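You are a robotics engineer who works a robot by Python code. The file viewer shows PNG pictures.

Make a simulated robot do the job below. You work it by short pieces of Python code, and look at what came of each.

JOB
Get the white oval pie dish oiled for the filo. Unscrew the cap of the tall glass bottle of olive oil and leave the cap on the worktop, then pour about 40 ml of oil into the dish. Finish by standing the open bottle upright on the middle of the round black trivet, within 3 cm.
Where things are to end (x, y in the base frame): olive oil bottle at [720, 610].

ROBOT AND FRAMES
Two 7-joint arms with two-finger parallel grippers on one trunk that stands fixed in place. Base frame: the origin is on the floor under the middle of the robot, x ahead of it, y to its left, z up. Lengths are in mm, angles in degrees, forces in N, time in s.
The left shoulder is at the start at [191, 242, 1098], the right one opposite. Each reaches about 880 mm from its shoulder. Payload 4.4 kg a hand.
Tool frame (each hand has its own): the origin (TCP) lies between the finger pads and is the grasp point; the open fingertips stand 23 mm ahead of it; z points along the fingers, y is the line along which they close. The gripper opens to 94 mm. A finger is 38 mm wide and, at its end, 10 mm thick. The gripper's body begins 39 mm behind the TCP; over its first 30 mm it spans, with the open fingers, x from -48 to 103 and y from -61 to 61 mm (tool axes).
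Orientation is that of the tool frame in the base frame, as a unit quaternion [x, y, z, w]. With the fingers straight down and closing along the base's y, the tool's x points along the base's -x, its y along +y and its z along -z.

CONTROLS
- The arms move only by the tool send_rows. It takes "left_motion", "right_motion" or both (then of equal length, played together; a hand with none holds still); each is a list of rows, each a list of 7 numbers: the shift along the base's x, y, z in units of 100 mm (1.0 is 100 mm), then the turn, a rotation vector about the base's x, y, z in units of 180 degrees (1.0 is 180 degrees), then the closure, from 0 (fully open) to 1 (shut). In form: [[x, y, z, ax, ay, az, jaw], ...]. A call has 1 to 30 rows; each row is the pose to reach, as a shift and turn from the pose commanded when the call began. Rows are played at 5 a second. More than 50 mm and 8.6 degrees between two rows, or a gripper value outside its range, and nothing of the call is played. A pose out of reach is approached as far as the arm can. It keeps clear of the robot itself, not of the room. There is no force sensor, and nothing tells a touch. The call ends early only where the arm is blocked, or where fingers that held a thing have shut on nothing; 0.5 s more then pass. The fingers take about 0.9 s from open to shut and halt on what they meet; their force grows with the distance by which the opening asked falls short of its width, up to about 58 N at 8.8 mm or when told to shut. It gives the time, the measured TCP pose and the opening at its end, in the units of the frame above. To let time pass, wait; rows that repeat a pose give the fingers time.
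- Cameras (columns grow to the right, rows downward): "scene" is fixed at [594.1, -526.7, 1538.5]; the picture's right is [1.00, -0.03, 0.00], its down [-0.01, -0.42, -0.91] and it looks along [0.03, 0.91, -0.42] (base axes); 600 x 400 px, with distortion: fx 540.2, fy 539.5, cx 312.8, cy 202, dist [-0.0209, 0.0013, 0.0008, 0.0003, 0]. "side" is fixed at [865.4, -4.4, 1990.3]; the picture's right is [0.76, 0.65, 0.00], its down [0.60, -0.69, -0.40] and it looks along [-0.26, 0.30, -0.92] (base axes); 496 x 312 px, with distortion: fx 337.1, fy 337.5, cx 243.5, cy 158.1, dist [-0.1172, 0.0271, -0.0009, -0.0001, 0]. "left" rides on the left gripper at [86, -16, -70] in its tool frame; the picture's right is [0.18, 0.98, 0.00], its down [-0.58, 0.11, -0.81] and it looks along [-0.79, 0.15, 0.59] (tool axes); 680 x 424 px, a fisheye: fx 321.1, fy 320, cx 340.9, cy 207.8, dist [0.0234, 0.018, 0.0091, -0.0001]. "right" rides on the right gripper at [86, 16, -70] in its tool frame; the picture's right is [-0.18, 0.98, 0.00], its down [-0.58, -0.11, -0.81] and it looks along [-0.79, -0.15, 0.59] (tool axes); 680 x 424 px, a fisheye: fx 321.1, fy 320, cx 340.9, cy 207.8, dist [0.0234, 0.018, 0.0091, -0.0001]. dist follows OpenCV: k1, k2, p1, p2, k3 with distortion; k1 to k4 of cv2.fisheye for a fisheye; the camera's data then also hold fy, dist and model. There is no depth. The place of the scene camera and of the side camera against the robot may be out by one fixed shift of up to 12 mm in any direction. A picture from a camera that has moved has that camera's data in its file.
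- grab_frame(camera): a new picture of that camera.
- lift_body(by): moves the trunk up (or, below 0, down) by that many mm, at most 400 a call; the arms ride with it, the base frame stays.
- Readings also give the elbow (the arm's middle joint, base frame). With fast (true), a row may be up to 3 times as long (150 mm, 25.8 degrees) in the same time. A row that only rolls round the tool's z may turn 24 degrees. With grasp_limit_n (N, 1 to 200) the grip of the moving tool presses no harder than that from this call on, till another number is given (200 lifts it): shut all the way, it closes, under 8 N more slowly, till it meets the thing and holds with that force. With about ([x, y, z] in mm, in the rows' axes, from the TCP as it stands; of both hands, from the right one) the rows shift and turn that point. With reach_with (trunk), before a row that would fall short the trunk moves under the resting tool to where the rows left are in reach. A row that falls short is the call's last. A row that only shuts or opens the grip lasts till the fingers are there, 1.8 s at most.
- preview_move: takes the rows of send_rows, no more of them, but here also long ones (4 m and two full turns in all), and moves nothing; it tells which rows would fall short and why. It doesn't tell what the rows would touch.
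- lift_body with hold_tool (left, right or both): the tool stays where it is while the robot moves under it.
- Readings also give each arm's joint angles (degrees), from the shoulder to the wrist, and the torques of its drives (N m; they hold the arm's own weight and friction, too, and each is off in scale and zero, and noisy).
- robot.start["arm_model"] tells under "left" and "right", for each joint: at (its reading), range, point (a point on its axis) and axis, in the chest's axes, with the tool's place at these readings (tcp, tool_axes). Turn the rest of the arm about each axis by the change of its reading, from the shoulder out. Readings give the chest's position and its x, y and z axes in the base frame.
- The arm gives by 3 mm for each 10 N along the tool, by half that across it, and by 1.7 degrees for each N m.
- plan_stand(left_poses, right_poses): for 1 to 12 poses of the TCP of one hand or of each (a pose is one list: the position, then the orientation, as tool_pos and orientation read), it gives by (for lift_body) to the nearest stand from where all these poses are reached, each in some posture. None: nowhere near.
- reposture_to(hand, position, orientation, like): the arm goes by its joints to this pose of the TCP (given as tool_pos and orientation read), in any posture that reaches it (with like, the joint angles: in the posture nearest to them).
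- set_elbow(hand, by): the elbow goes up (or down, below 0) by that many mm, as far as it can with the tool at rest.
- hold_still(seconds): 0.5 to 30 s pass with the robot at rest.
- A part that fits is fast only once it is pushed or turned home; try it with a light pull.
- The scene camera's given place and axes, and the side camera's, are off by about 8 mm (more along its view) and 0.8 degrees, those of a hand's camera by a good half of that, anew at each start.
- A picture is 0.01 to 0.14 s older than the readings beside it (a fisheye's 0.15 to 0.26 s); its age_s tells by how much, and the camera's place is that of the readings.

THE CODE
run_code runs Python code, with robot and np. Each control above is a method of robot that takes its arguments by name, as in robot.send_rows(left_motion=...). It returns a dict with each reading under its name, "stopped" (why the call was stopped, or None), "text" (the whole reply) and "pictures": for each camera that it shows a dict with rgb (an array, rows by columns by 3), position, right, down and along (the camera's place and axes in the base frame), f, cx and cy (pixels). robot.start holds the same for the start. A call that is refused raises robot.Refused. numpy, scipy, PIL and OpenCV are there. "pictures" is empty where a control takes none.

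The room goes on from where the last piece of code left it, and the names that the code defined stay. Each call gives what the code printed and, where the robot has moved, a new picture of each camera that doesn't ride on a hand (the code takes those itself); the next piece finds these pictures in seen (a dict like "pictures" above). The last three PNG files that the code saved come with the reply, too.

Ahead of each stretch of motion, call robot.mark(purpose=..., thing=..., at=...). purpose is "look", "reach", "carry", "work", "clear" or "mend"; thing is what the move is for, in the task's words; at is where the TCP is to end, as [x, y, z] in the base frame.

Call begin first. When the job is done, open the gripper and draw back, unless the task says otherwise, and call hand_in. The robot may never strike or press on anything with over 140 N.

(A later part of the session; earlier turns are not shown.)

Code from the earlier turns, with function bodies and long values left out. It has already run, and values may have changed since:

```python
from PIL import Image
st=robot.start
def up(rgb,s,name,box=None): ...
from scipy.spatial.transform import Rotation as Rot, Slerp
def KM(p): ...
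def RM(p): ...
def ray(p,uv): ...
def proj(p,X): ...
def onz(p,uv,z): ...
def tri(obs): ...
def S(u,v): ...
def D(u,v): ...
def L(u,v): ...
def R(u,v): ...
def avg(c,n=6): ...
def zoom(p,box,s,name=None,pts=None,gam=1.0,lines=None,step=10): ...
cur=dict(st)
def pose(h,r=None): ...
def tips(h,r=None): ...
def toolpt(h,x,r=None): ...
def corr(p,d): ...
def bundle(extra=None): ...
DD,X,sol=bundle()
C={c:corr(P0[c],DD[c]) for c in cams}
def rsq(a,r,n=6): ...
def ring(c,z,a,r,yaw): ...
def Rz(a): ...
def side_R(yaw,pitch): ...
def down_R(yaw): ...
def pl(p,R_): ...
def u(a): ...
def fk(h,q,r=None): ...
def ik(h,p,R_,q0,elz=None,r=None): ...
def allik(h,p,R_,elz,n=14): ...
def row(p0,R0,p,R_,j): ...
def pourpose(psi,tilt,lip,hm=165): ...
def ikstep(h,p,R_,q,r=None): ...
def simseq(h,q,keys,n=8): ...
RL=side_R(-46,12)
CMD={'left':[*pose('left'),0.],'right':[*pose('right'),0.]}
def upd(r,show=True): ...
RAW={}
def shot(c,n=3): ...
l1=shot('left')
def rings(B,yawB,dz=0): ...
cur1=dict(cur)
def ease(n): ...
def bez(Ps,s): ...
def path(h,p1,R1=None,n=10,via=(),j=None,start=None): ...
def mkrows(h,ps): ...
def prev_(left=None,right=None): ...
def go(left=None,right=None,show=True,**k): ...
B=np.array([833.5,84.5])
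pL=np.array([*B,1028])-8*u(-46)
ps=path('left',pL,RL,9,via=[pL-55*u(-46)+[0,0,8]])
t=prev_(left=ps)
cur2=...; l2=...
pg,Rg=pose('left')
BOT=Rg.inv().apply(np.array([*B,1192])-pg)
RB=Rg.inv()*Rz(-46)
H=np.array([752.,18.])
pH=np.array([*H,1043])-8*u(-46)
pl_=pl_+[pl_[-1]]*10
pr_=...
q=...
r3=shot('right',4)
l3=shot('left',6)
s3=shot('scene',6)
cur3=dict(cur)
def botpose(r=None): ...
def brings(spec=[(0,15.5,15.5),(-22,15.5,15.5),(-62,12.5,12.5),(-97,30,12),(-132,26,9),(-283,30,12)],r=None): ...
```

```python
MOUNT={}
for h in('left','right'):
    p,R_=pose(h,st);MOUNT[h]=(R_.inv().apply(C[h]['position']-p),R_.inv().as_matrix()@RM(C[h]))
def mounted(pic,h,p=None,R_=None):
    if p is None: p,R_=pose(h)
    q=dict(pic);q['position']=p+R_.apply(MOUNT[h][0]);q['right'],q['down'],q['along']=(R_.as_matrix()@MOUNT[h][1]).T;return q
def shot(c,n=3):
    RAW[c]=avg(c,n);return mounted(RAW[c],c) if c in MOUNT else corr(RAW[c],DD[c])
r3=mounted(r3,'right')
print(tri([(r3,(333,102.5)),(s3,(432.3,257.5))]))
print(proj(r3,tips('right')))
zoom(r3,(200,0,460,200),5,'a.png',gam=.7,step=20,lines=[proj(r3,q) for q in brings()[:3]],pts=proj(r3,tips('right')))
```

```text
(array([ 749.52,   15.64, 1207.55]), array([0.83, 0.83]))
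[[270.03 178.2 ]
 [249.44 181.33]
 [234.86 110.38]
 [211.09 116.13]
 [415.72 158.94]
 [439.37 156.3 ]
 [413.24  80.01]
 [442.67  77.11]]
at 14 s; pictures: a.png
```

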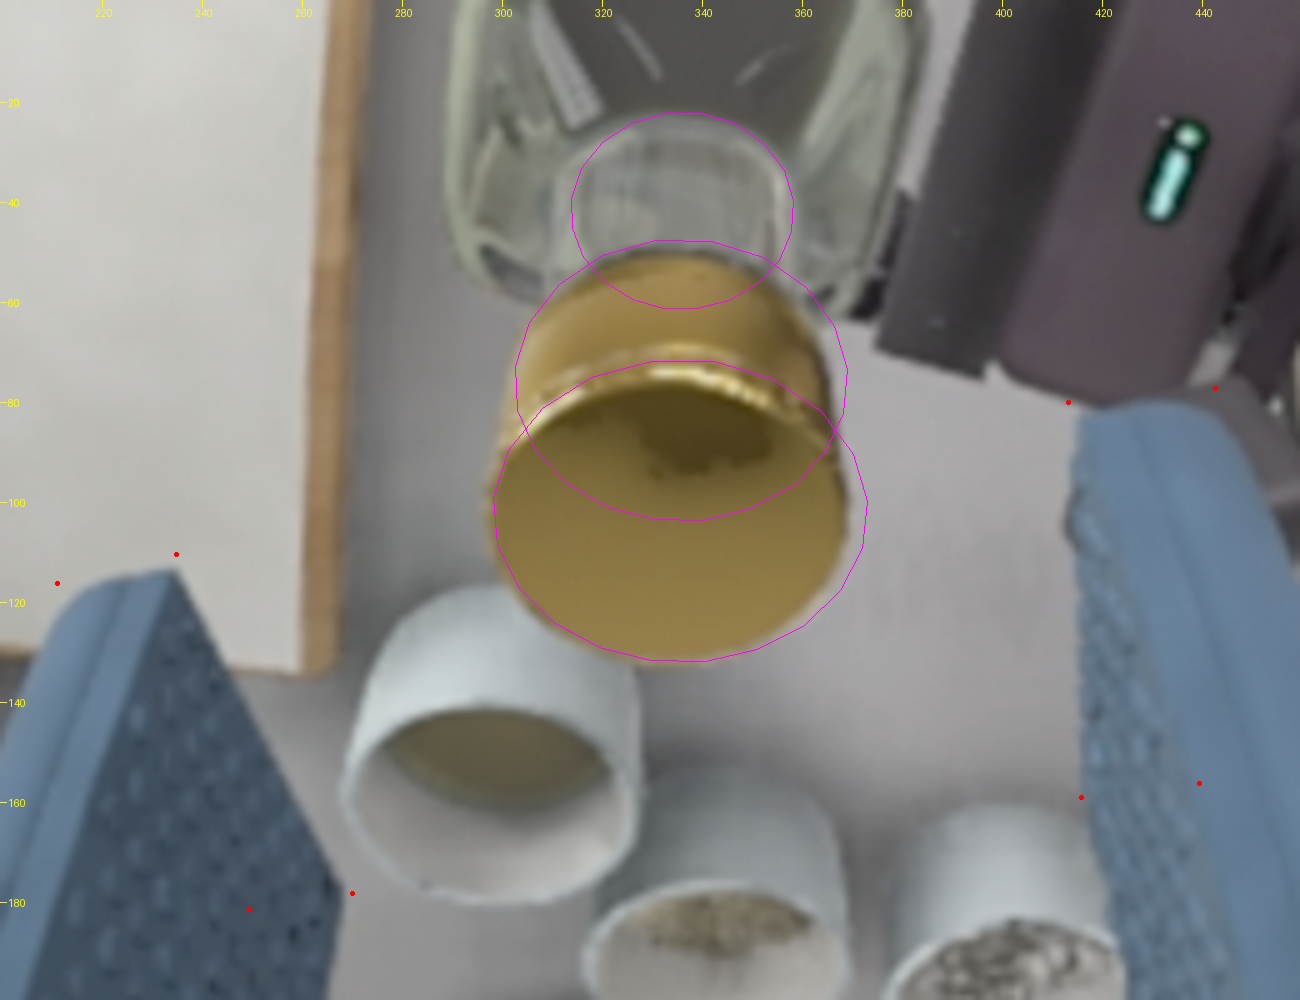

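```python
pc=np.array([751.0,17.2,1210.5]);Rc=CMD['right'][1]
ps=path('right',pc,Rc,5,j=.5)
r=go(right=ps+[(pc,Rc,1.)])
r4=shot('right',3);s4=shot('scene',4);l4=shot('left',3)
zoom(r4,(200,40,460,260),4,'a.png',gam=.7,step=20)
zoom(s4,(360,200,520,400),5.5,'b.png',gam=.7)
```

```text
t: 17.1
left_tool_pos: [744.9, 23.7, 1042.2]
left_orientation: [0.716, -0.303, 0.579, 0.246]
left_opening: 61.5
left_joint angles: [134.6, 62.5, -114.7, 113.8, -21.6, -29.4, -47.6]
left_joint torques: [26.19, 5.98, 13.07, -3.62, -0.85, -1.55, 0.1]
left_elbow: [506.5, 414.7, 1246.4]
right_tool_pos: [751.4, 16.9, 1209.4]
right_orientation: [-0.536, 0.844, 0.001, -0.002]
right_opening: 31.1
right_joint angles: [159.0, 34.1, -120.0, 60.7, -37.4, 87.1, 159.4]
right_joint torques: [28.44, 7.83, 6.02, -6.73, 0.05, 0.28, -0.15]
right_elbow: [487.4, -211.7, 1366.7]
right joints allow a turn about the tool's z of: [20.0, -340.0]
trunk travel left (down, up): [-116.0, 272.0]
chest position: [153.9, -0.4, 1106.9]
chest axes: [[0.8802, 0.0, -0.4745], [0.0, 1.0, 0.0], [0.4745, 0.0, 0.8802]]
at 17 s; pictures: scene, side, a.png, b.png
```

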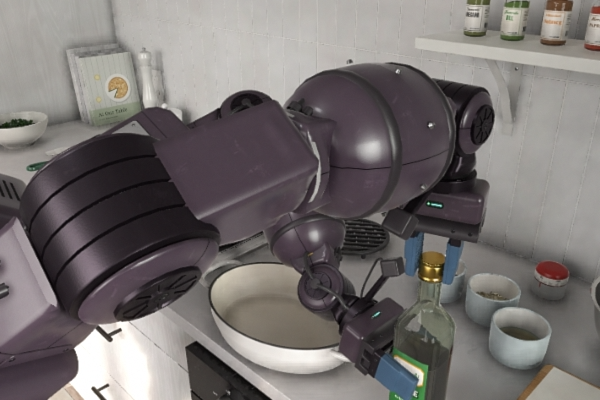

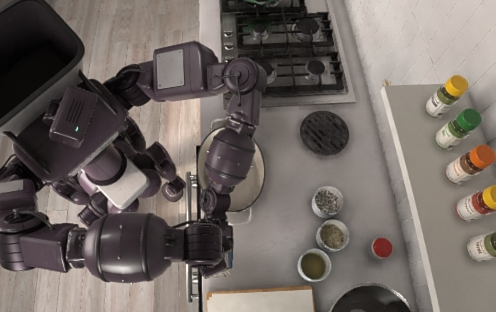

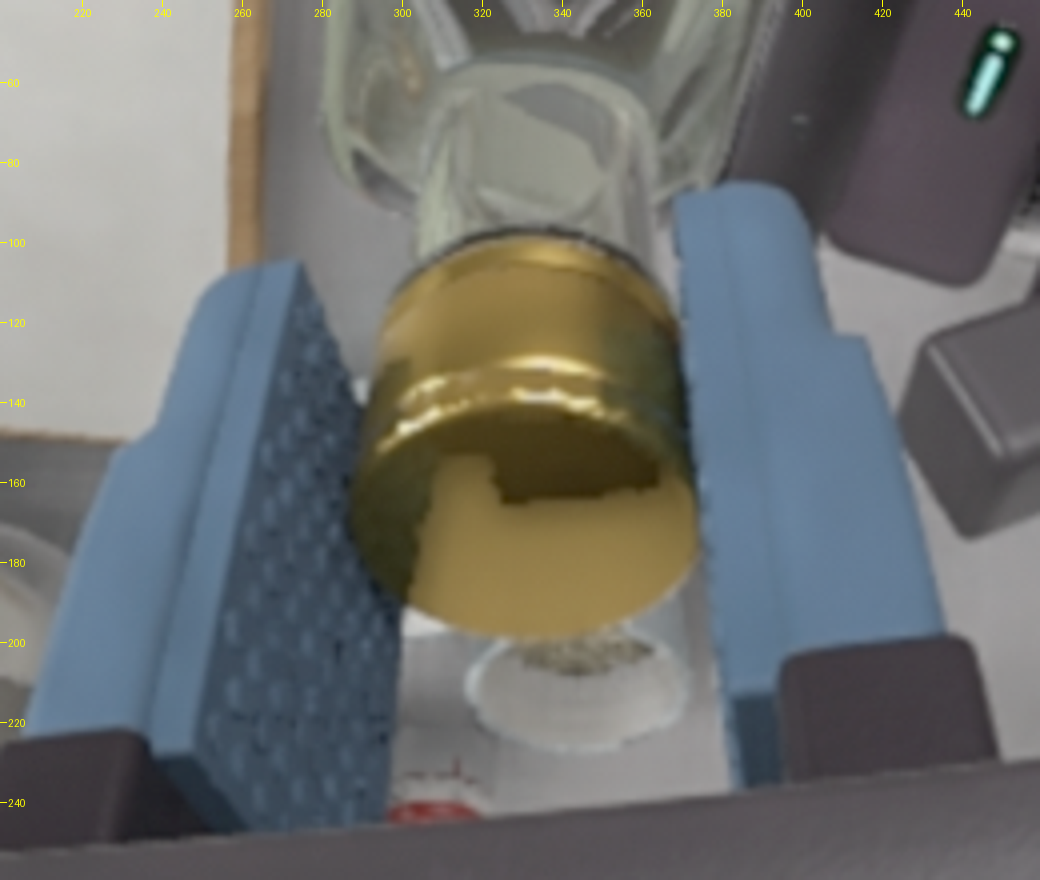

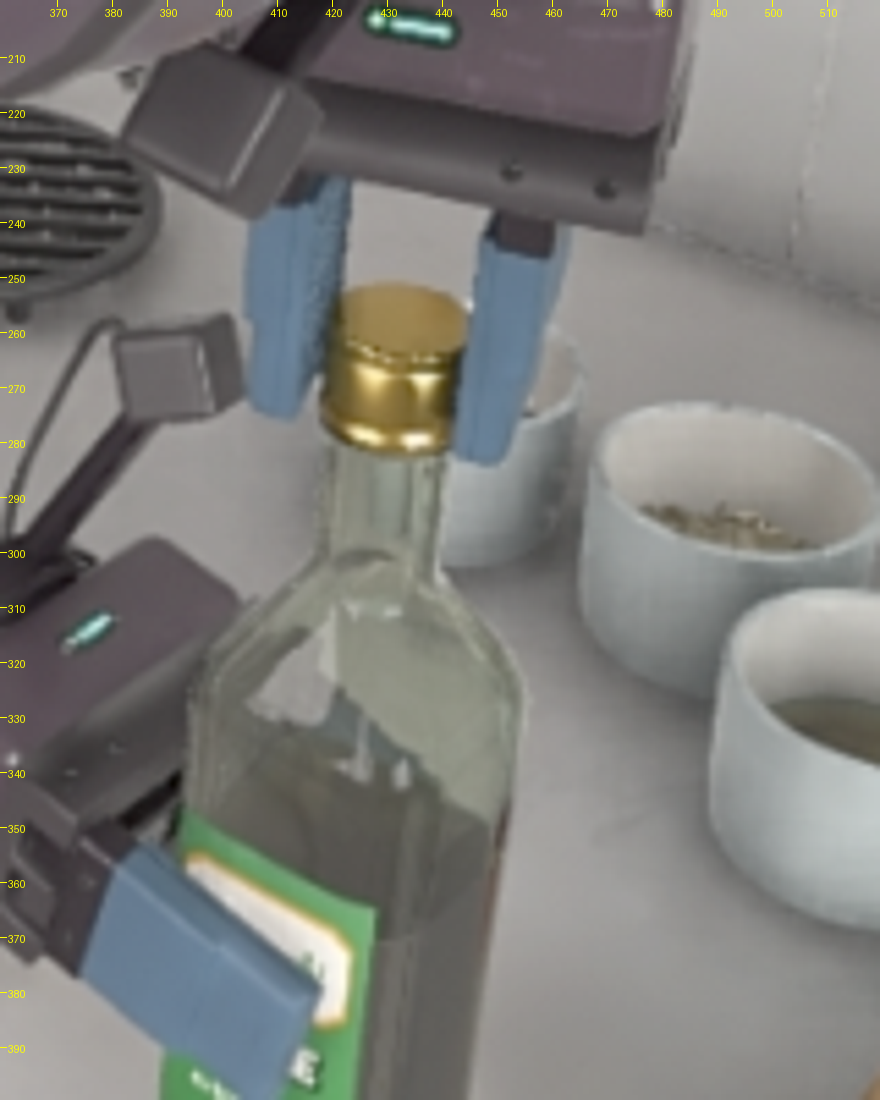

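```python
robot.mark(purpose='work',thing='cap of the olive oil bottle',at=[751.,17.2,1213.5])
ps=[(pc+[0,0,3*s],Rz(320*s)*Rc,1.) for s in ease(22)]
t=prev_(right=ps)
if 'every row' in t:
    try: r=go(right=ps)
    except robot.Refused as e:
        print(e);r=go(right=ps,fast=True)
    r5=shot('right',3);s5=shot('scene',4);l5=shot('left',3)
    Image.fromarray(np.hstack([zoom(q,(240,40,420,260),4,None,gam=.7,step=20) for q in(r4,r5)])).save('a.png')
    Image.fromarray(np.hstack([zoom(q,(370,200,490,400),6,None,gam=.7) for q in(s4,s5)])).save('b.png')
    Image.fromarray(np.hstack([zoom(q,(140,0,560,280),2,None,gam=.7,step=50) for q in(l4,l5)])).save('c.png')
```

```text
every row is in reach
t: 22.0
left_tool_pos: [744.7, 23.8, 1042.5]
left_orientation: [0.715, -0.302, 0.58, 0.246]
left_opening: 61.5
left_joint angles: [134.7, 62.6, -114.7, 113.8, -21.4, -29.4, -47.6]
left_joint torques: [26.36, 5.6, 12.68, -4.02, -0.71, -1.37, 0.07]
left_elbow: [506.5, 414.7, 1246.4]
right_tool_pos: [749.9, 17.1, 1212.7]
right_orientation: [-0.217, 0.976, 0.0, 0.0]
right_opening: 31.1
right_joint angles: [139.3, 37.0, -76.5, 60.7, -71.5, 105.4, -147.9]
right_joint torques: [28.72, 7.8, 8.55, -2.48, -0.03, 0.19, -0.2]
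right_elbow: [542.0, -242.9, 1273.8]
right joints allow a turn about the tool's z of: [340.0, -20.0]
trunk travel left (down, up): [-116.0, 272.0]
chest position: [154.0, -0.3, 1106.5]
chest axes: [[0.8797, 0.0, -0.4756], [0.0, 1.0, -0.0001], [0.4756, 0.0001, 0.8797]]
at 22 s; pictures: scene, side, a.png, b.png, c.png
```

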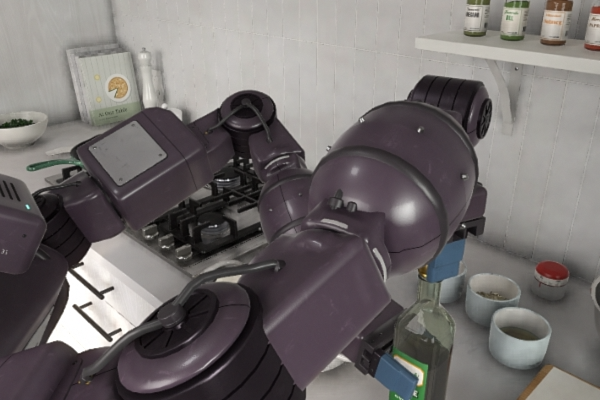

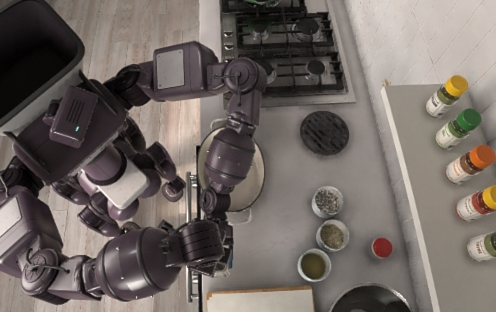

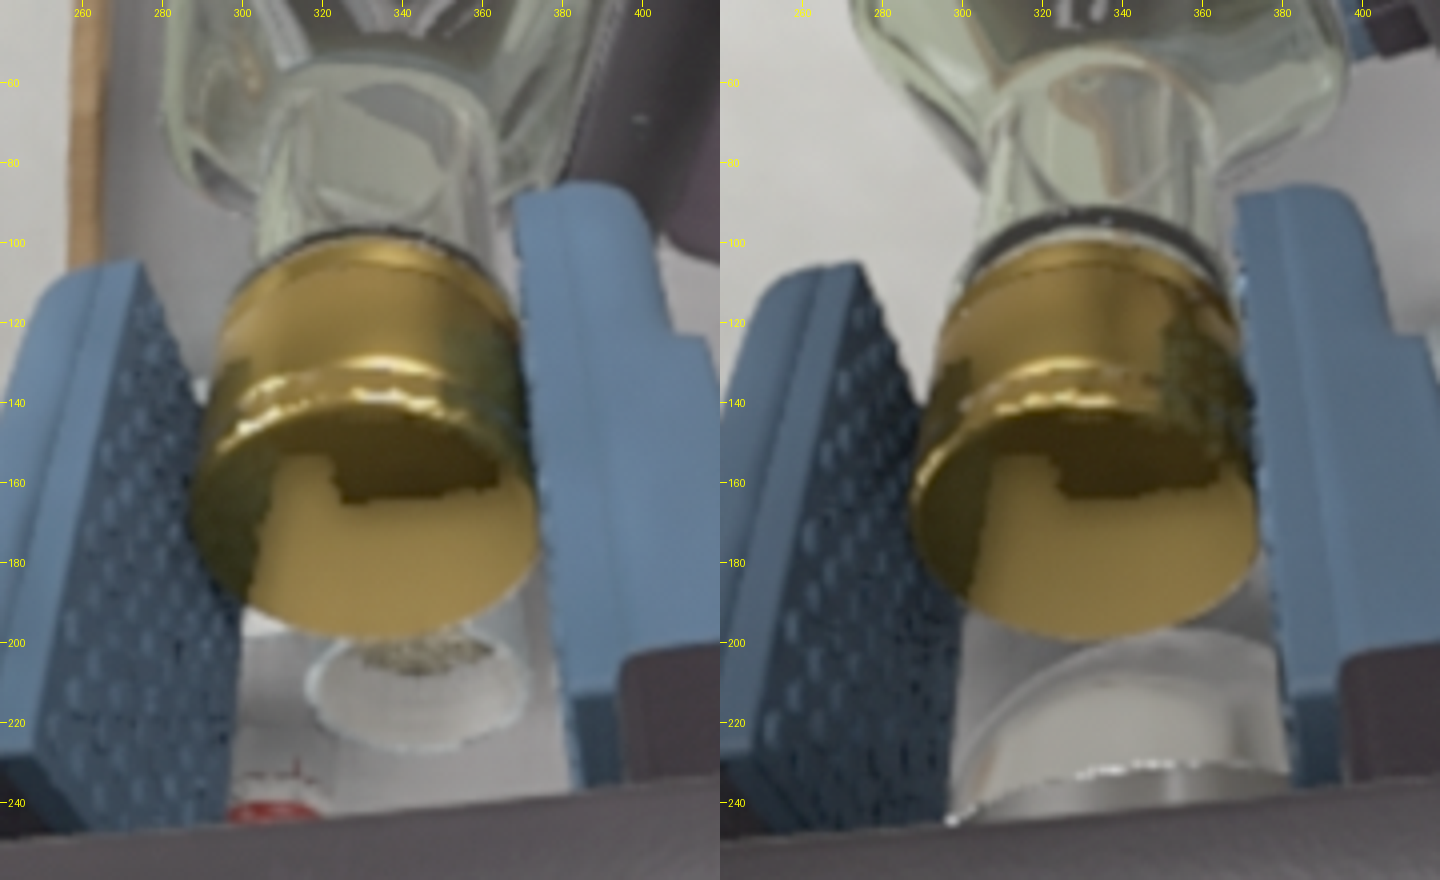

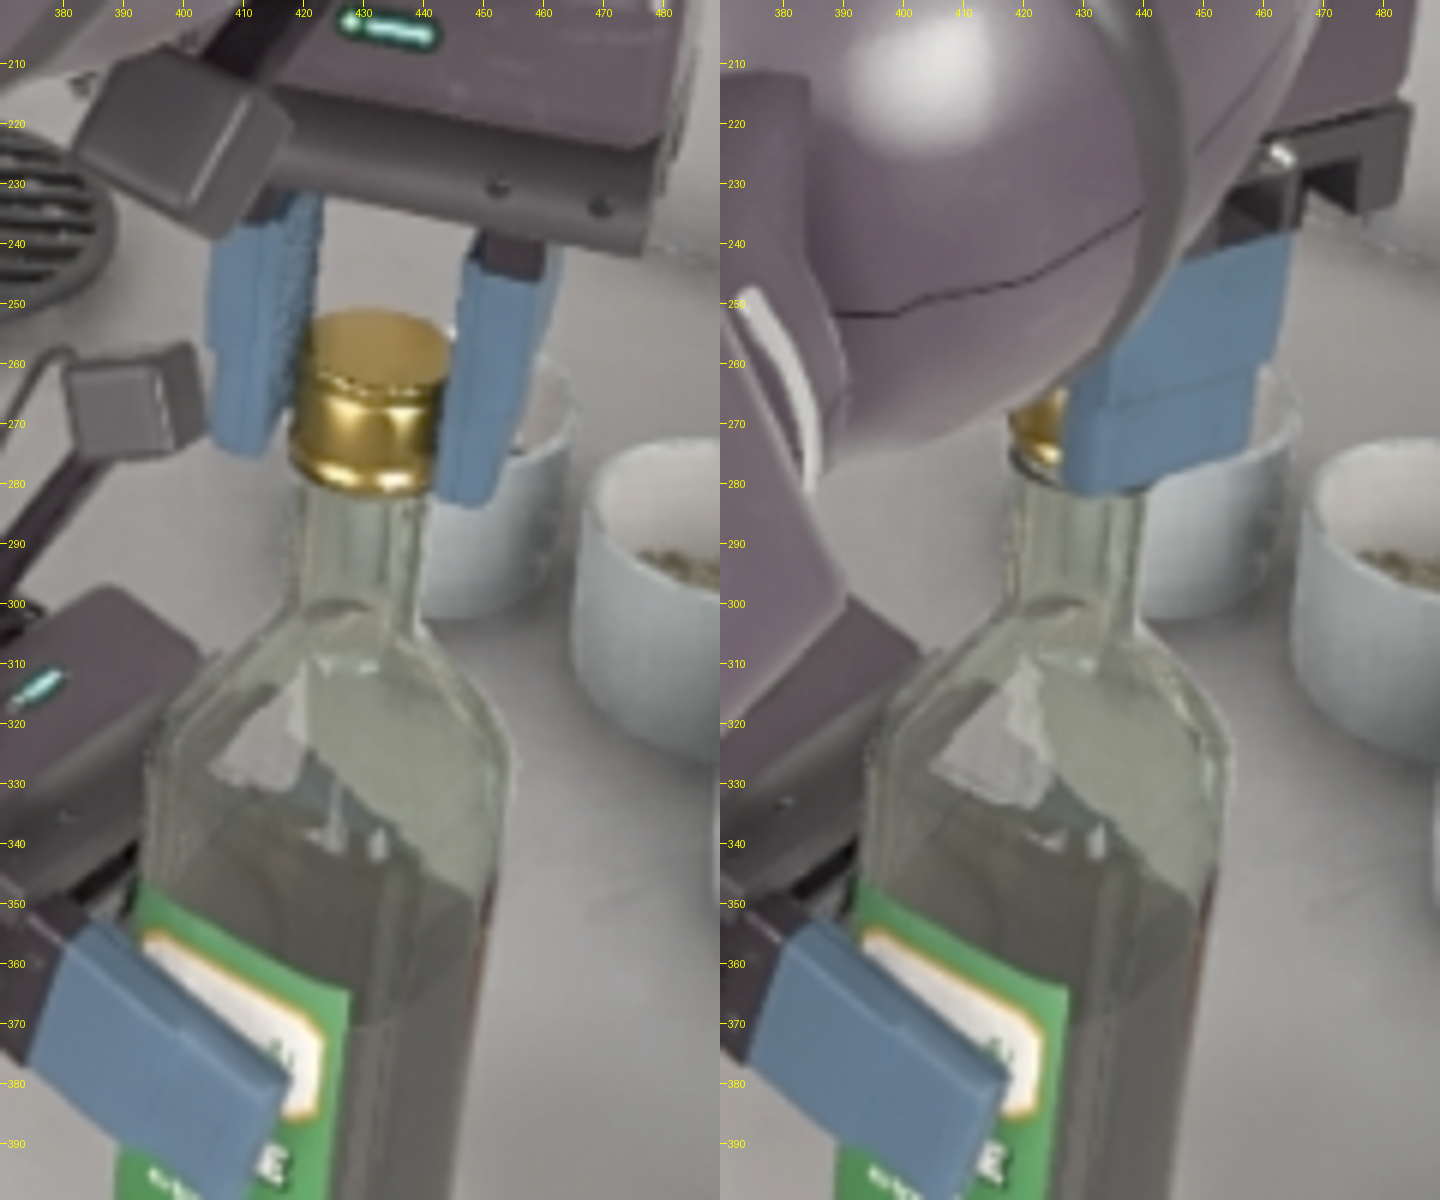

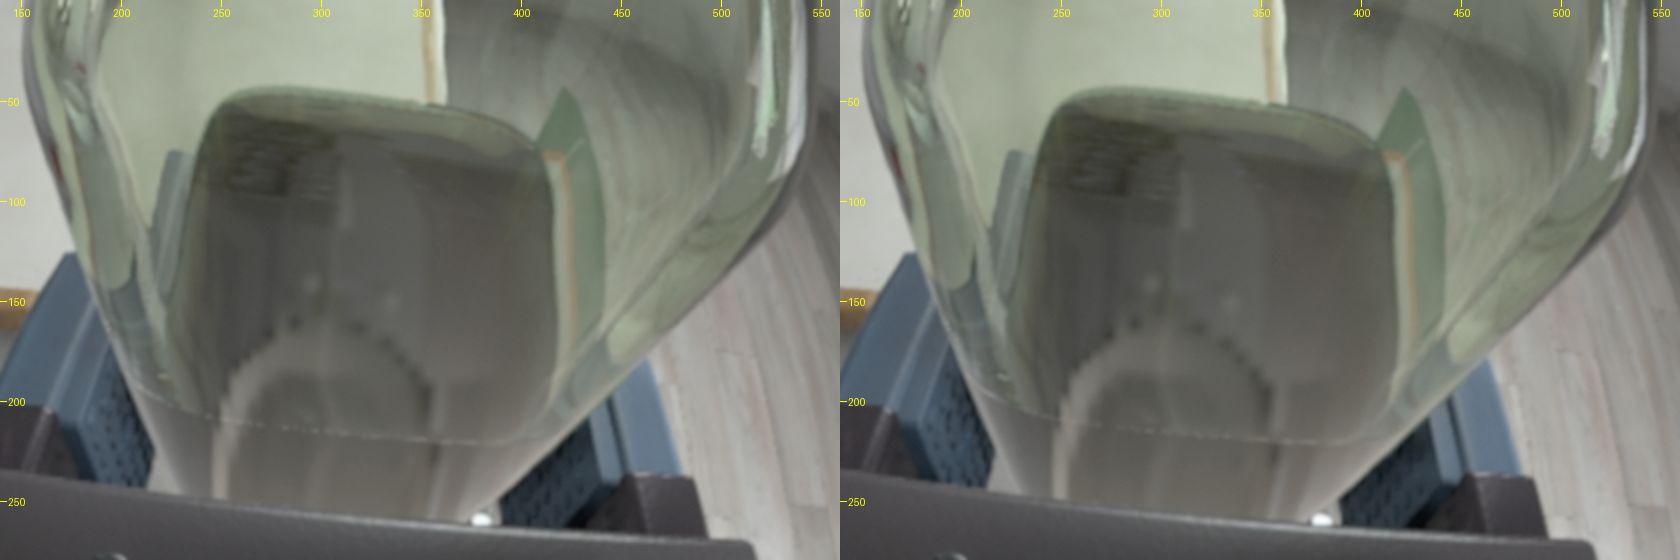

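```python
robot.mark(purpose='work',thing='cap of the olive oil bottle',at=[751.,17.2,1218.5])
r=go(right=path('right',CMD['right'][0]+[0,0,5],n=3))
r6=shot('right',3);s6=shot('scene',4);l6=shot('left',3)
Image.fromarray(np.hstack([zoom(q,(240,40,420,260),4,None,gam=.7,step=20) for q in(r5,r6)])).save('a.png')
Image.fromarray(np.hstack([zoom(q,(370,200,490,400),6,None,gam=.7) for q in(s5,s6)])).save('b.png')
```

```text
t: 22.9
left_tool_pos: [744.9, 23.6, 1042.1]
left_orientation: [0.716, -0.303, 0.579, 0.246]
left_opening: 61.5
left_joint angles: [134.7, 62.6, -114.7, 113.8, -21.4, -29.4, -47.6]
left_joint torques: [26.9, 6.38, 13.02, -3.6, -0.8, -1.48, 0.06]
left_elbow: [506.5, 414.7, 1246.4]
right_tool_pos: [749.5, 16.1, 1218.6]
right_orientation: [-0.216, 0.976, 0.0, 0.0]
right_opening: 31.1
right_joint angles: [139.7, 36.8, -76.4, 59.9, -71.4, 105.8, -148.2]
right_joint torques: [30.05, 7.52, 8.59, -2.25, 0.04, 0.2, -0.14]
right_elbow: [544.8, -245.3, 1278.4]
right joints allow a turn about the tool's z of: [340.0, -20.0]
trunk travel left (down, up): [-116.0, 272.0]
chest position: [154.2, -0.4, 1106.4]
chest axes: [[0.8795, 0.0, -0.4759], [0.0, 1.0, 0.0], [0.4759, 0.0, 0.8795]]
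at 23 s; pictures: scene, side, a.png, b.png
```

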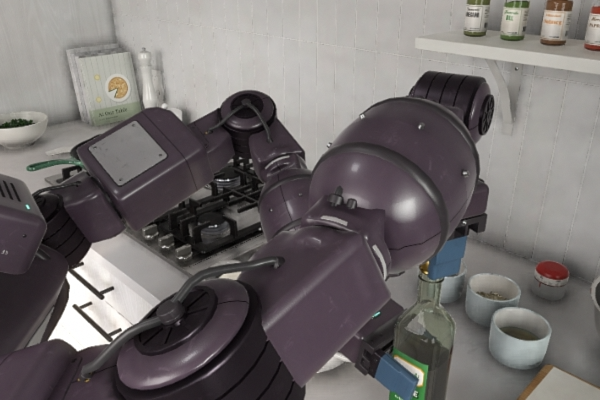

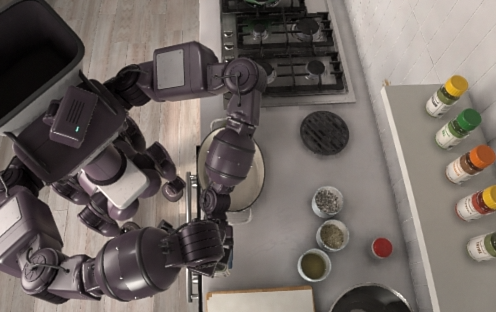

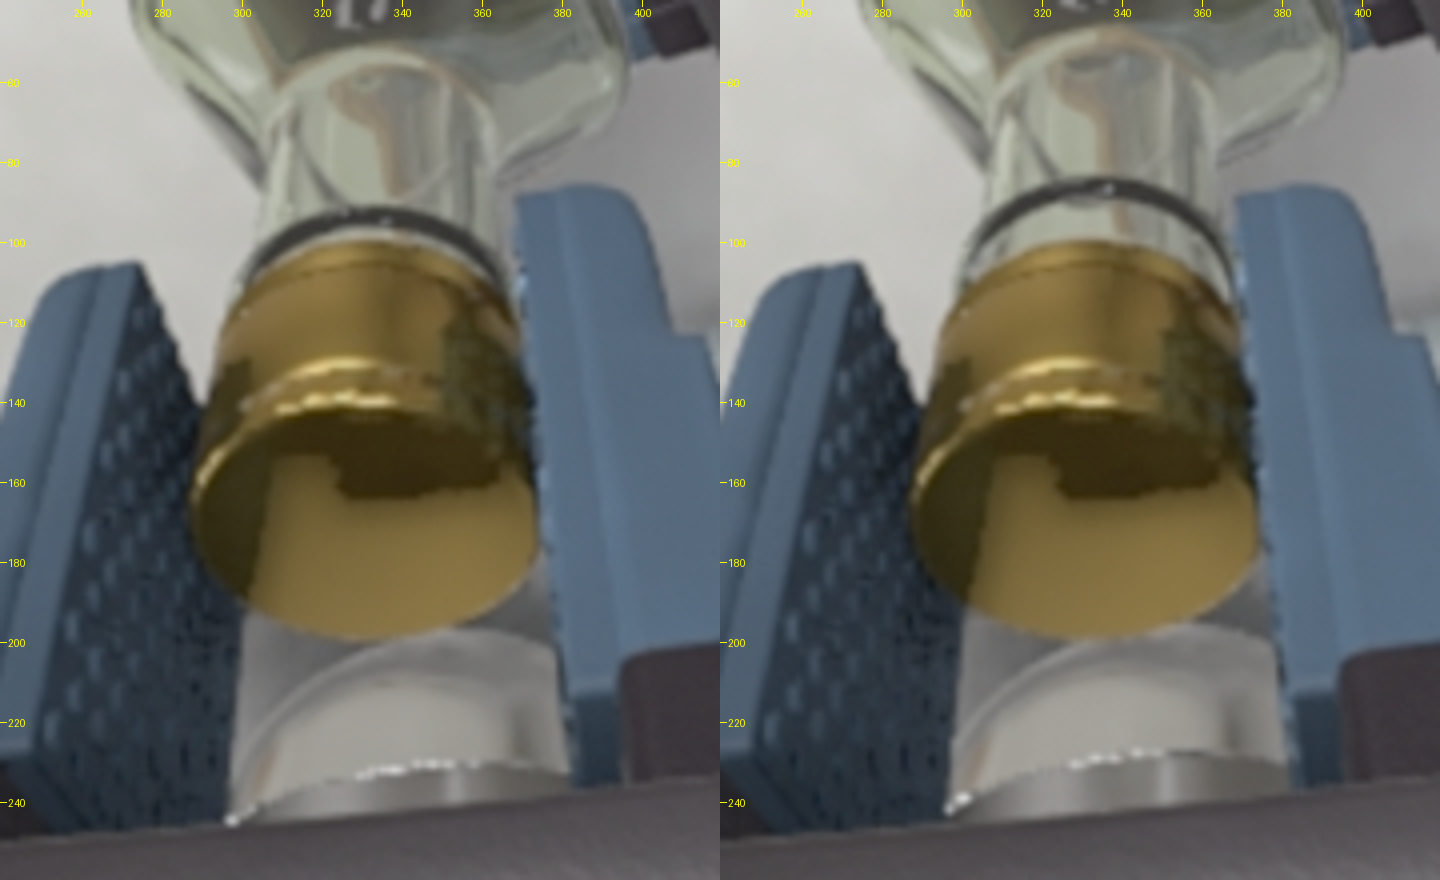

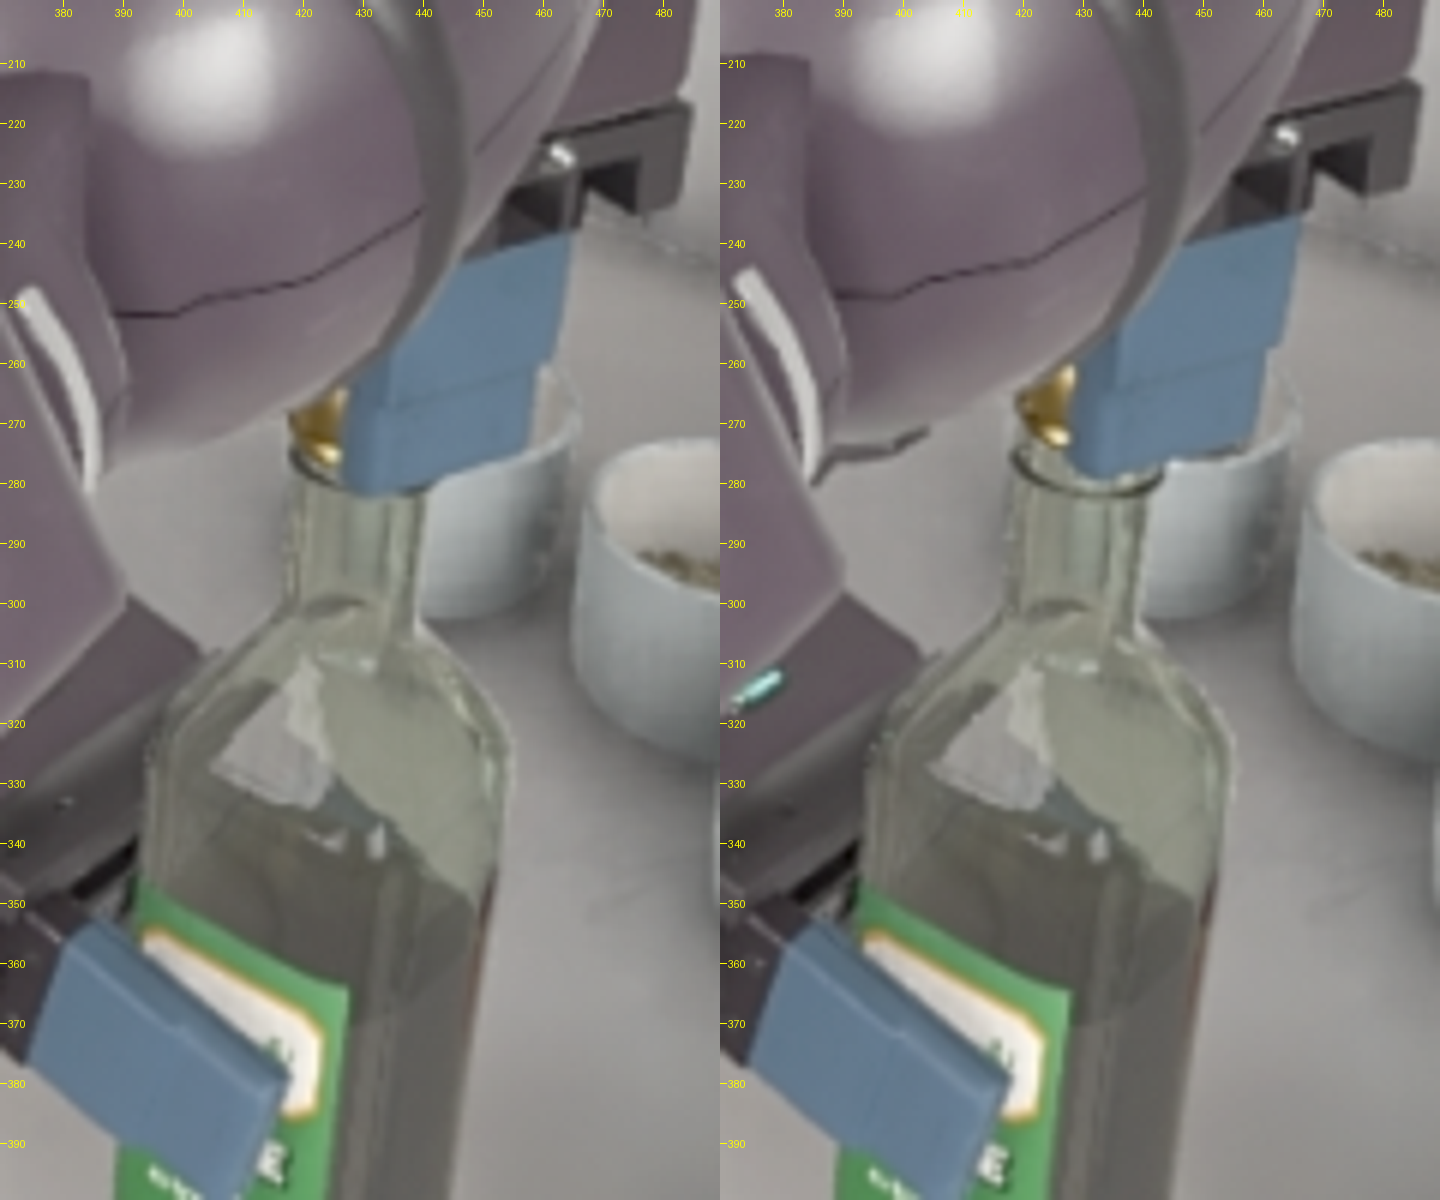

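```python
l1=mounted(l1,'left',*pose('left',cur1));l2=mounted(l2,'left',*pose('left',cur2));l3=mounted(l3,'left',*pose('left',cur3))
def tile(ims,name):
    W=sum(i.width for i in ims);Hh=max(i.height for i in ims);o=Image.new('RGB',(W,Hh));x=0
    for i in ims: o.paste(i,(x,0));x+=i.width
    o.save(name)
tile([zoom(l1,(390,100,460,170),7,gam=.7),zoom(C['right'],(320,75,390,145),7,gam=.7),zoom(C['side'],(190,275,225,310),14,gam=.7)],'a.png')
tile([zoom(l2,(75,115,145,185),6,gam=.7),zoom(l3,(0,115,70,185),6,gam=.7),zoom(r3,(230,100,300,170),6,gam=.7),zoom(C['scene'],(510,340,570,400),7,gam=.7)],'b.png')
MOUTH=BOT+RB.apply([0,0,-2])
def bot_R(psi,tilt): return Rot.from_rotvec(u(psi)*np.radians(tilt))*Rz(psi)
def tool_from_mouth(psi,tilt,m):
    Rt=Rot.from_rotvec(u(psi)*np.radians(tilt))*side_R(psi,12);return np.array(m,float)-Rt.apply(MOUTH),Rt
for psi in(-80,-70,-60,-46,-30):
    pp,RR=tool_from_mouth(psi,88,[600,268,1050]);print(psi,pp)
    Ru=side_R(psi,12)
    prev_(left=[(pH+[25,40,80],RL,1),(pp+[0,0,60],Ru,1),(pp,RR,1),(pp+[0,0,50],Ru,1),(np.array([714,615,1075]),side_R(-35,12),1),(np.array([714,615,1040]),side_R(-35,12),1)])
```

```text
-80 [ 757.65  303.12 1045.97]
every row is in reach
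-70 [ 749.16  329.96 1045.97]
every row is in reach
-60 [ 736.13  354.92 1045.97]
every row is in reach
-46 [ 711.06  385.27 1045.97]
every row is in reach
-30 [ 674.44  411.34 1045.97]
every row is in reach
at 23 s; pictures: scene, side, a.png, b.png
```

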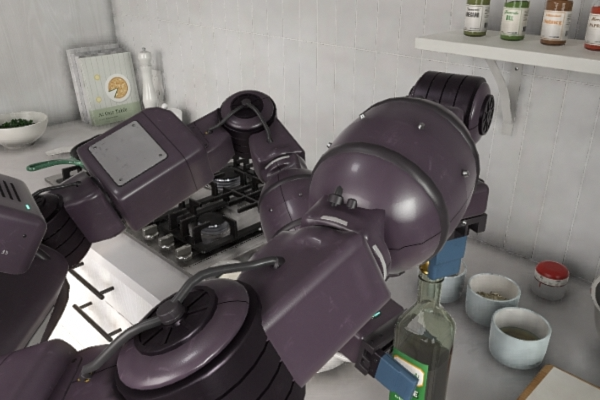

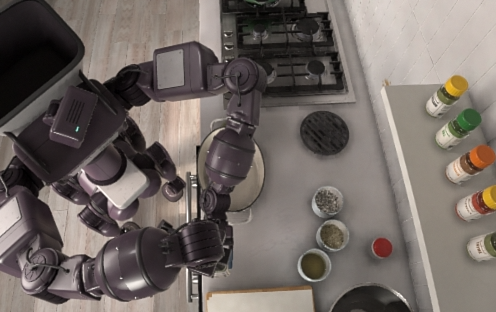

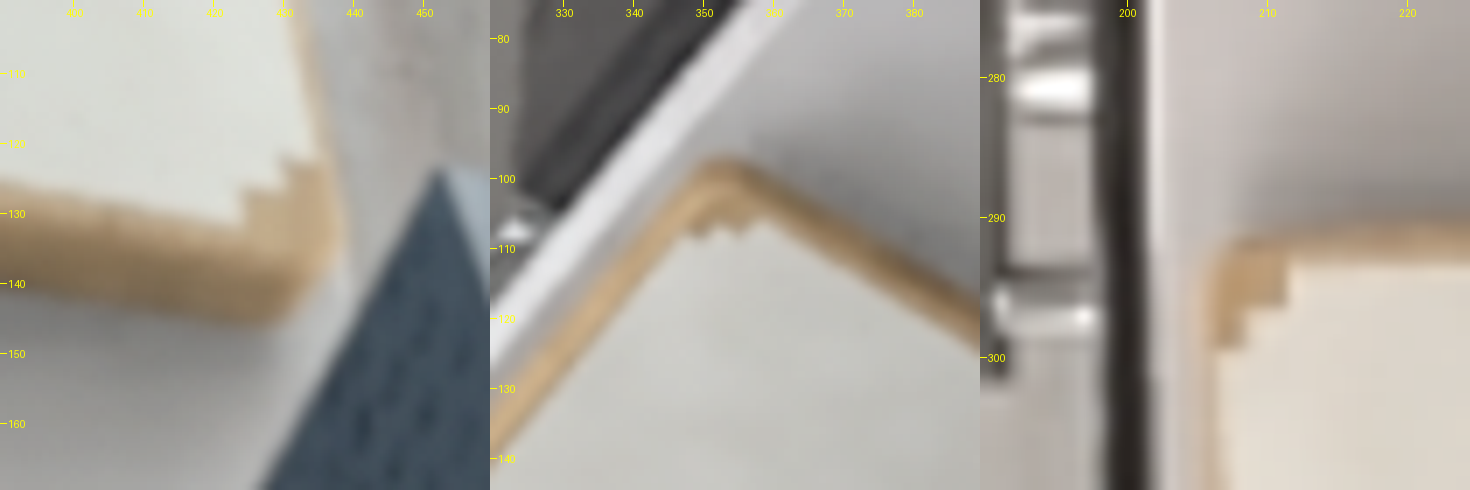

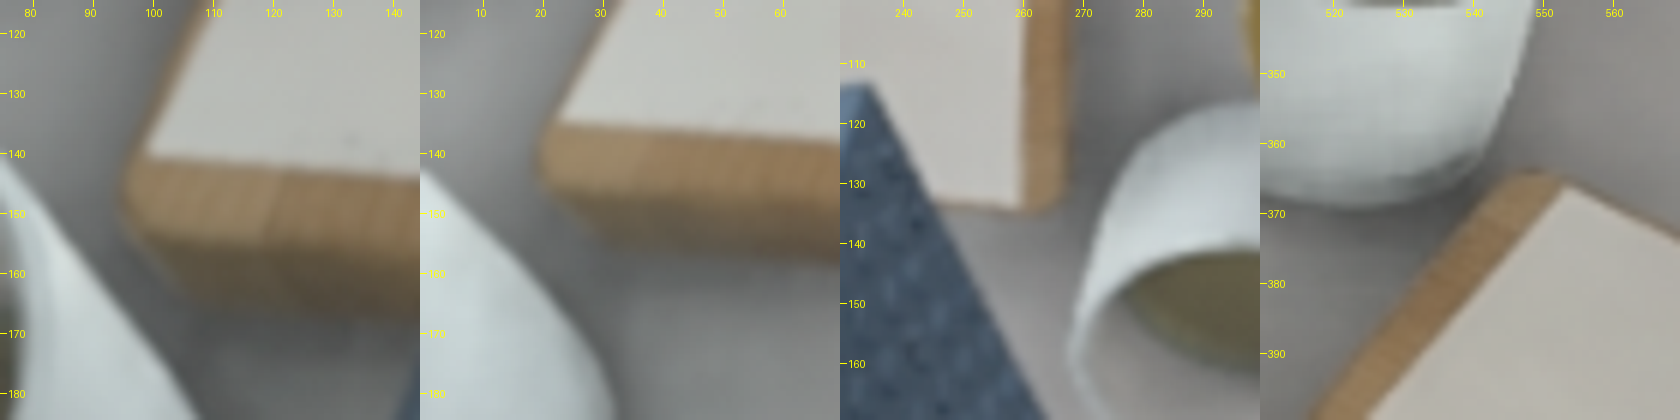

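```python
A1=tri([(l2,(98.2,140.2)),(l3,(22,134.8)),(r3,(260,134)),(C['scene'],(553,365.8)),(C['side'],(311.3,288.8))]);print(A1)
A2=tri([(l1,(424,132.5)),(C['right'],(358.5,105.3)),(C['side'],(211.3,293.4))]);print(A2)
def drop(p,top,bot,z):
    T=onz(p,top,z);o,d=ray(p,bot);n=u(-46);return o+d*((T-o)@n)/(d@n)
print(drop(l2,(135,157),(137,168),A1[0][2]-1),drop(l3,(55,148.5),(60,158),A1[0][2]-1),drop(l1,(410,135.5),(408,143.8),A2[0][2]-1))
# counter's front edge: side view against right and scene views
for z in(900,905,910):
    a=onz(C['side'],(202.6,285),z);b=onz(C['right'],(356.5,85),z);print(z,a@u(44.6),b@u(44.6))
p0=CMD['right'][0]
for spot in([775,35],[760,30]):
  for yw in(25,0,-20):
    prev_(right=[(p0+[0,0,28],CMD['right'][1],1),(np.array([*spot,930]),down_R(yw),1)])
```

```text
(array([1004.35,  152.03,  920.1 ]), array([1.47, 3.03, 2.09, 2.81, 2.55]))
(array([787.13, -53.05, 924.49]), array([2.55, 1.87, 1.59]))
[972.07 135.7  901.72] [962.65 127.22 902.44] [789.52 -37.06 908.22]
900 494.79376446897066 500.7671102795543
905 495.3366074865987 498.72606241629734
910 495.87945050422684 496.6850145530406
right hand would fall short: row 2 (row 2: the arm would meet the other arm; short by 42.0 mm and 0.0 degrees; the last pose is in reach with the trunk moved by -50.0 mm; with reach_with the robot looks for a place from which the rows are in reach)
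right hand would fall short: row 2 (row 2: the arm would meet the other arm; short by 42.0 mm and 3.0 degrees; the last pose is in reach with the trunk moved by -50.0 mm; with reach_with the robot looks for a place from which the rows are in reach)
right hand would fall short: row 2 (row 2: the arm would meet the other arm; short by 82.0 mm and 11.0 degrees; the last pose is in reach with the trunk moved by -50.0 mm; with reach_with the robot looks for a place from which the rows are in reach)
right hand would fall short: row 2 (row 2: the arm would meet the other arm; short by 39.0 mm and 0.0 degrees; the last pose is in reach with the trunk moved by -50.0 mm; with reach_with the robot looks for a place from which the rows are in reach)
right hand would fall short: row 2 (row 2: the arm would meet the other arm; short by 39.0 mm and 3.0 degrees; the last pose is in reach with the trunk moved by -50.0 mm; with reach_with the robot looks for a place from which the rows are in reach)
right hand would fall short: row 2 (row 2: the arm would meet the other arm; short by 79.0 mm and 11.0 degrees; the last pose is in reach with the trunk moved by -50.0 mm; with reach_with the robot looks for a place from which the rows are in reach)
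at 23 s; pictures: scene, side
```

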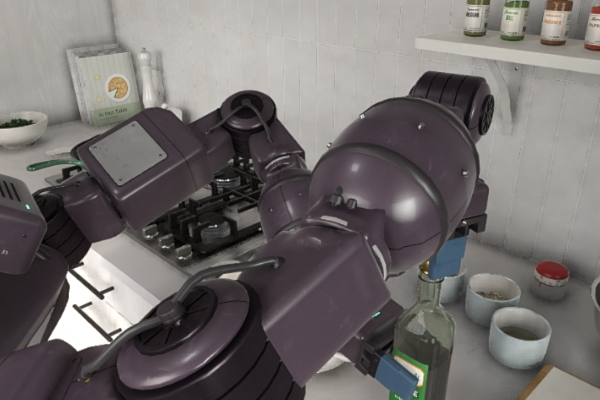

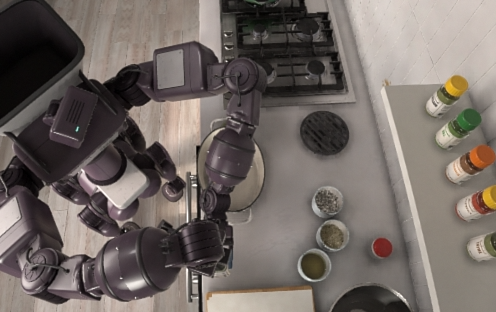

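```python
PSI=-80;M0=np.array([598,262,1050.])
pp,RR=tool_from_mouth(PSI,84,M0);pU=np.array([pp[0]+5,pp[1],1110]);Ru=side_R(PSI,12);print(pp,pU)
p0,R0,_=CMD['right']
upR=path('right',p0+[0,0,28],n=4)
spot=np.array([778,32,948.])
dn=path('right',spot,down_R(25),15,via=[upR[-1][0]+[10,-25,0],spot+[0,-10,130]],start=upR[-1])
pr_=upR+[upR[-1]]*3+dn
pl_=[tuple(CMD['left'])]*3+path('left',pU,Ru,17,via=[pH+[100,90,5],[815,215,1112]])
pl_+=[pl_[-1]]*(len(pr_)-len(pl_))
prev_(left=pl_,right=pr_)
for a,b in zip(pl_,pr_):
    m=a[0]+a[1].apply(MOUTH);print(m.round(),b[0].round(),np.linalg.norm((m-b[0])[:2]).round())
```

```text
[ 754.99  297.   1034.72] [ 759.99  297.   1110.  ]
every row is in reach
[ 750.   17. 1204.] [ 751.   17. 1223.] 1.0
[ 750.   17. 1204.] [ 751.   17. 1232.] 1.0
[ 750.   17. 1204.] [ 751.   17. 1242.] 1.0
[ 753.   20. 1205.] [ 751.   17. 1246.] 4.0
[ 761.   28. 1205.] [ 751.   17. 1246.] 15.0
[ 772.   40. 1207.] [ 751.   17. 1246.] 31.0
[ 784.   56. 1210.] [ 751.   17. 1246.] 51.0
[ 796.   75. 1214.] [ 751.   16. 1246.] 73.0
[ 805.   96. 1220.] [ 753.   14. 1245.] 98.0
[ 811.  119. 1228.] [ 754.   11. 1241.] 122.0
[ 814.  144. 1236.] [ 757.    9. 1232.] 147.0
[ 812.  169. 1245.] [ 760.    8. 1216.] 169.0
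[ 807.  193. 1253.] [ 763.    8. 1193.] 190.0
[ 800.  215. 1260.] [ 767.   10. 1163.] 208.0
[ 791.  236. 1265.] [ 770.   13. 1128.] 224.0
[ 782.  254. 1269.] [ 773.   17. 1091.] 237.0
[ 773.  269. 1271.] [ 775.   22. 1053.] 247.0
[ 766.  280. 1271.] [ 777.   25. 1019.] 255.0
[ 761.  287. 1271.] [777.  28. 990.] 259.0
[ 760.  290. 1271.] [778.  30. 967.] 260.0
[ 760.  290. 1271.] [778.  32. 953.] 259.0
[ 760.  290. 1271.] [778.  32. 948.] 258.0
at 23 s; pictures: scene, side
```

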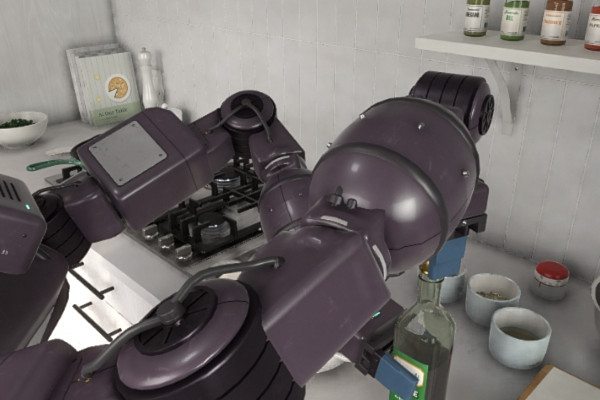

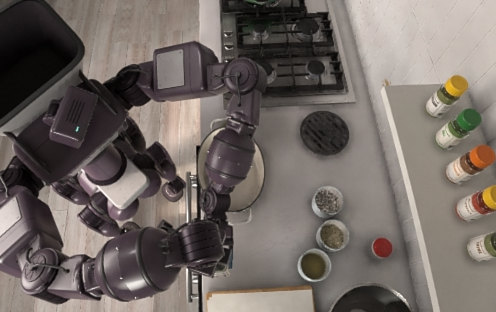

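```python
spot=np.array([778,32,941.])
dn=path('right',spot,down_R(25),15,via=[upR[-1][0]+[10,-25,0],spot+[0,-10,130]],start=upR[-1])
pr_=upR+[upR[-1]]*3+dn
robot.mark(purpose='carry',thing='cap of the olive oil bottle',at=[778.,32.,931.])
r=go(left=pl_,right=pr_)
r7=shot('right',4);s7=shot('scene',6);l7=shot('left',6);d7=shot('side',4);cur7=dict(cur)
zoom(r7,(0,0,680,424),2.2,'a.png',gam=.7,step=50)
zoom(l7,(0,0,680,424),2.2,'b.png',gam=.6,step=50)
zoom(s7,(330,90,480,320),6,'c.png',gam=.7)
```

```text
t: 27.7
left_tool_pos: [760.9, 296.4, 1109.5]
left_orientation: [0.595, -0.5, 0.481, 0.405]
left_opening: 61.7
left_joint angles: [79.1, 80.0, -37.9, 84.0, -23.4, 61.5, -72.2]
left_joint torques: [22.4, 17.65, 13.94, 0.38, 1.72, -0.7, 0.03]
left_elbow: [403.9, 552.6, 1089.4]
right_tool_pos: [778.1, 32.4, 940.3]
right_orientation: [-0.216, 0.976, 0.001, 0.0]
right_opening: 31.1
right_joint angles: [119.1, 32.9, -84.2, 67.2, -82.9, 83.5, -145.3]
right_joint torques: [31.27, 7.7, 9.86, -0.6, -0.02, 0.05, -0.18]
right_elbow: [576.4, -249.4, 1137.7]
left joints allow a turn about the tool's z of: [120.0, -270.0]
right joints allow a turn about the tool's z of: [320.0, -20.0]
trunk travel left (down, up): [-116.0, 272.0]
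chest position: [153.1, -0.2, 1108.8]
chest axes: [[0.882, -0.0001, -0.4713], [0.0, 1.0, -0.0002], [0.4713, 0.0002, 0.882]]
at 28 s; pictures: scene, side, a.png, b.png, c.png
```

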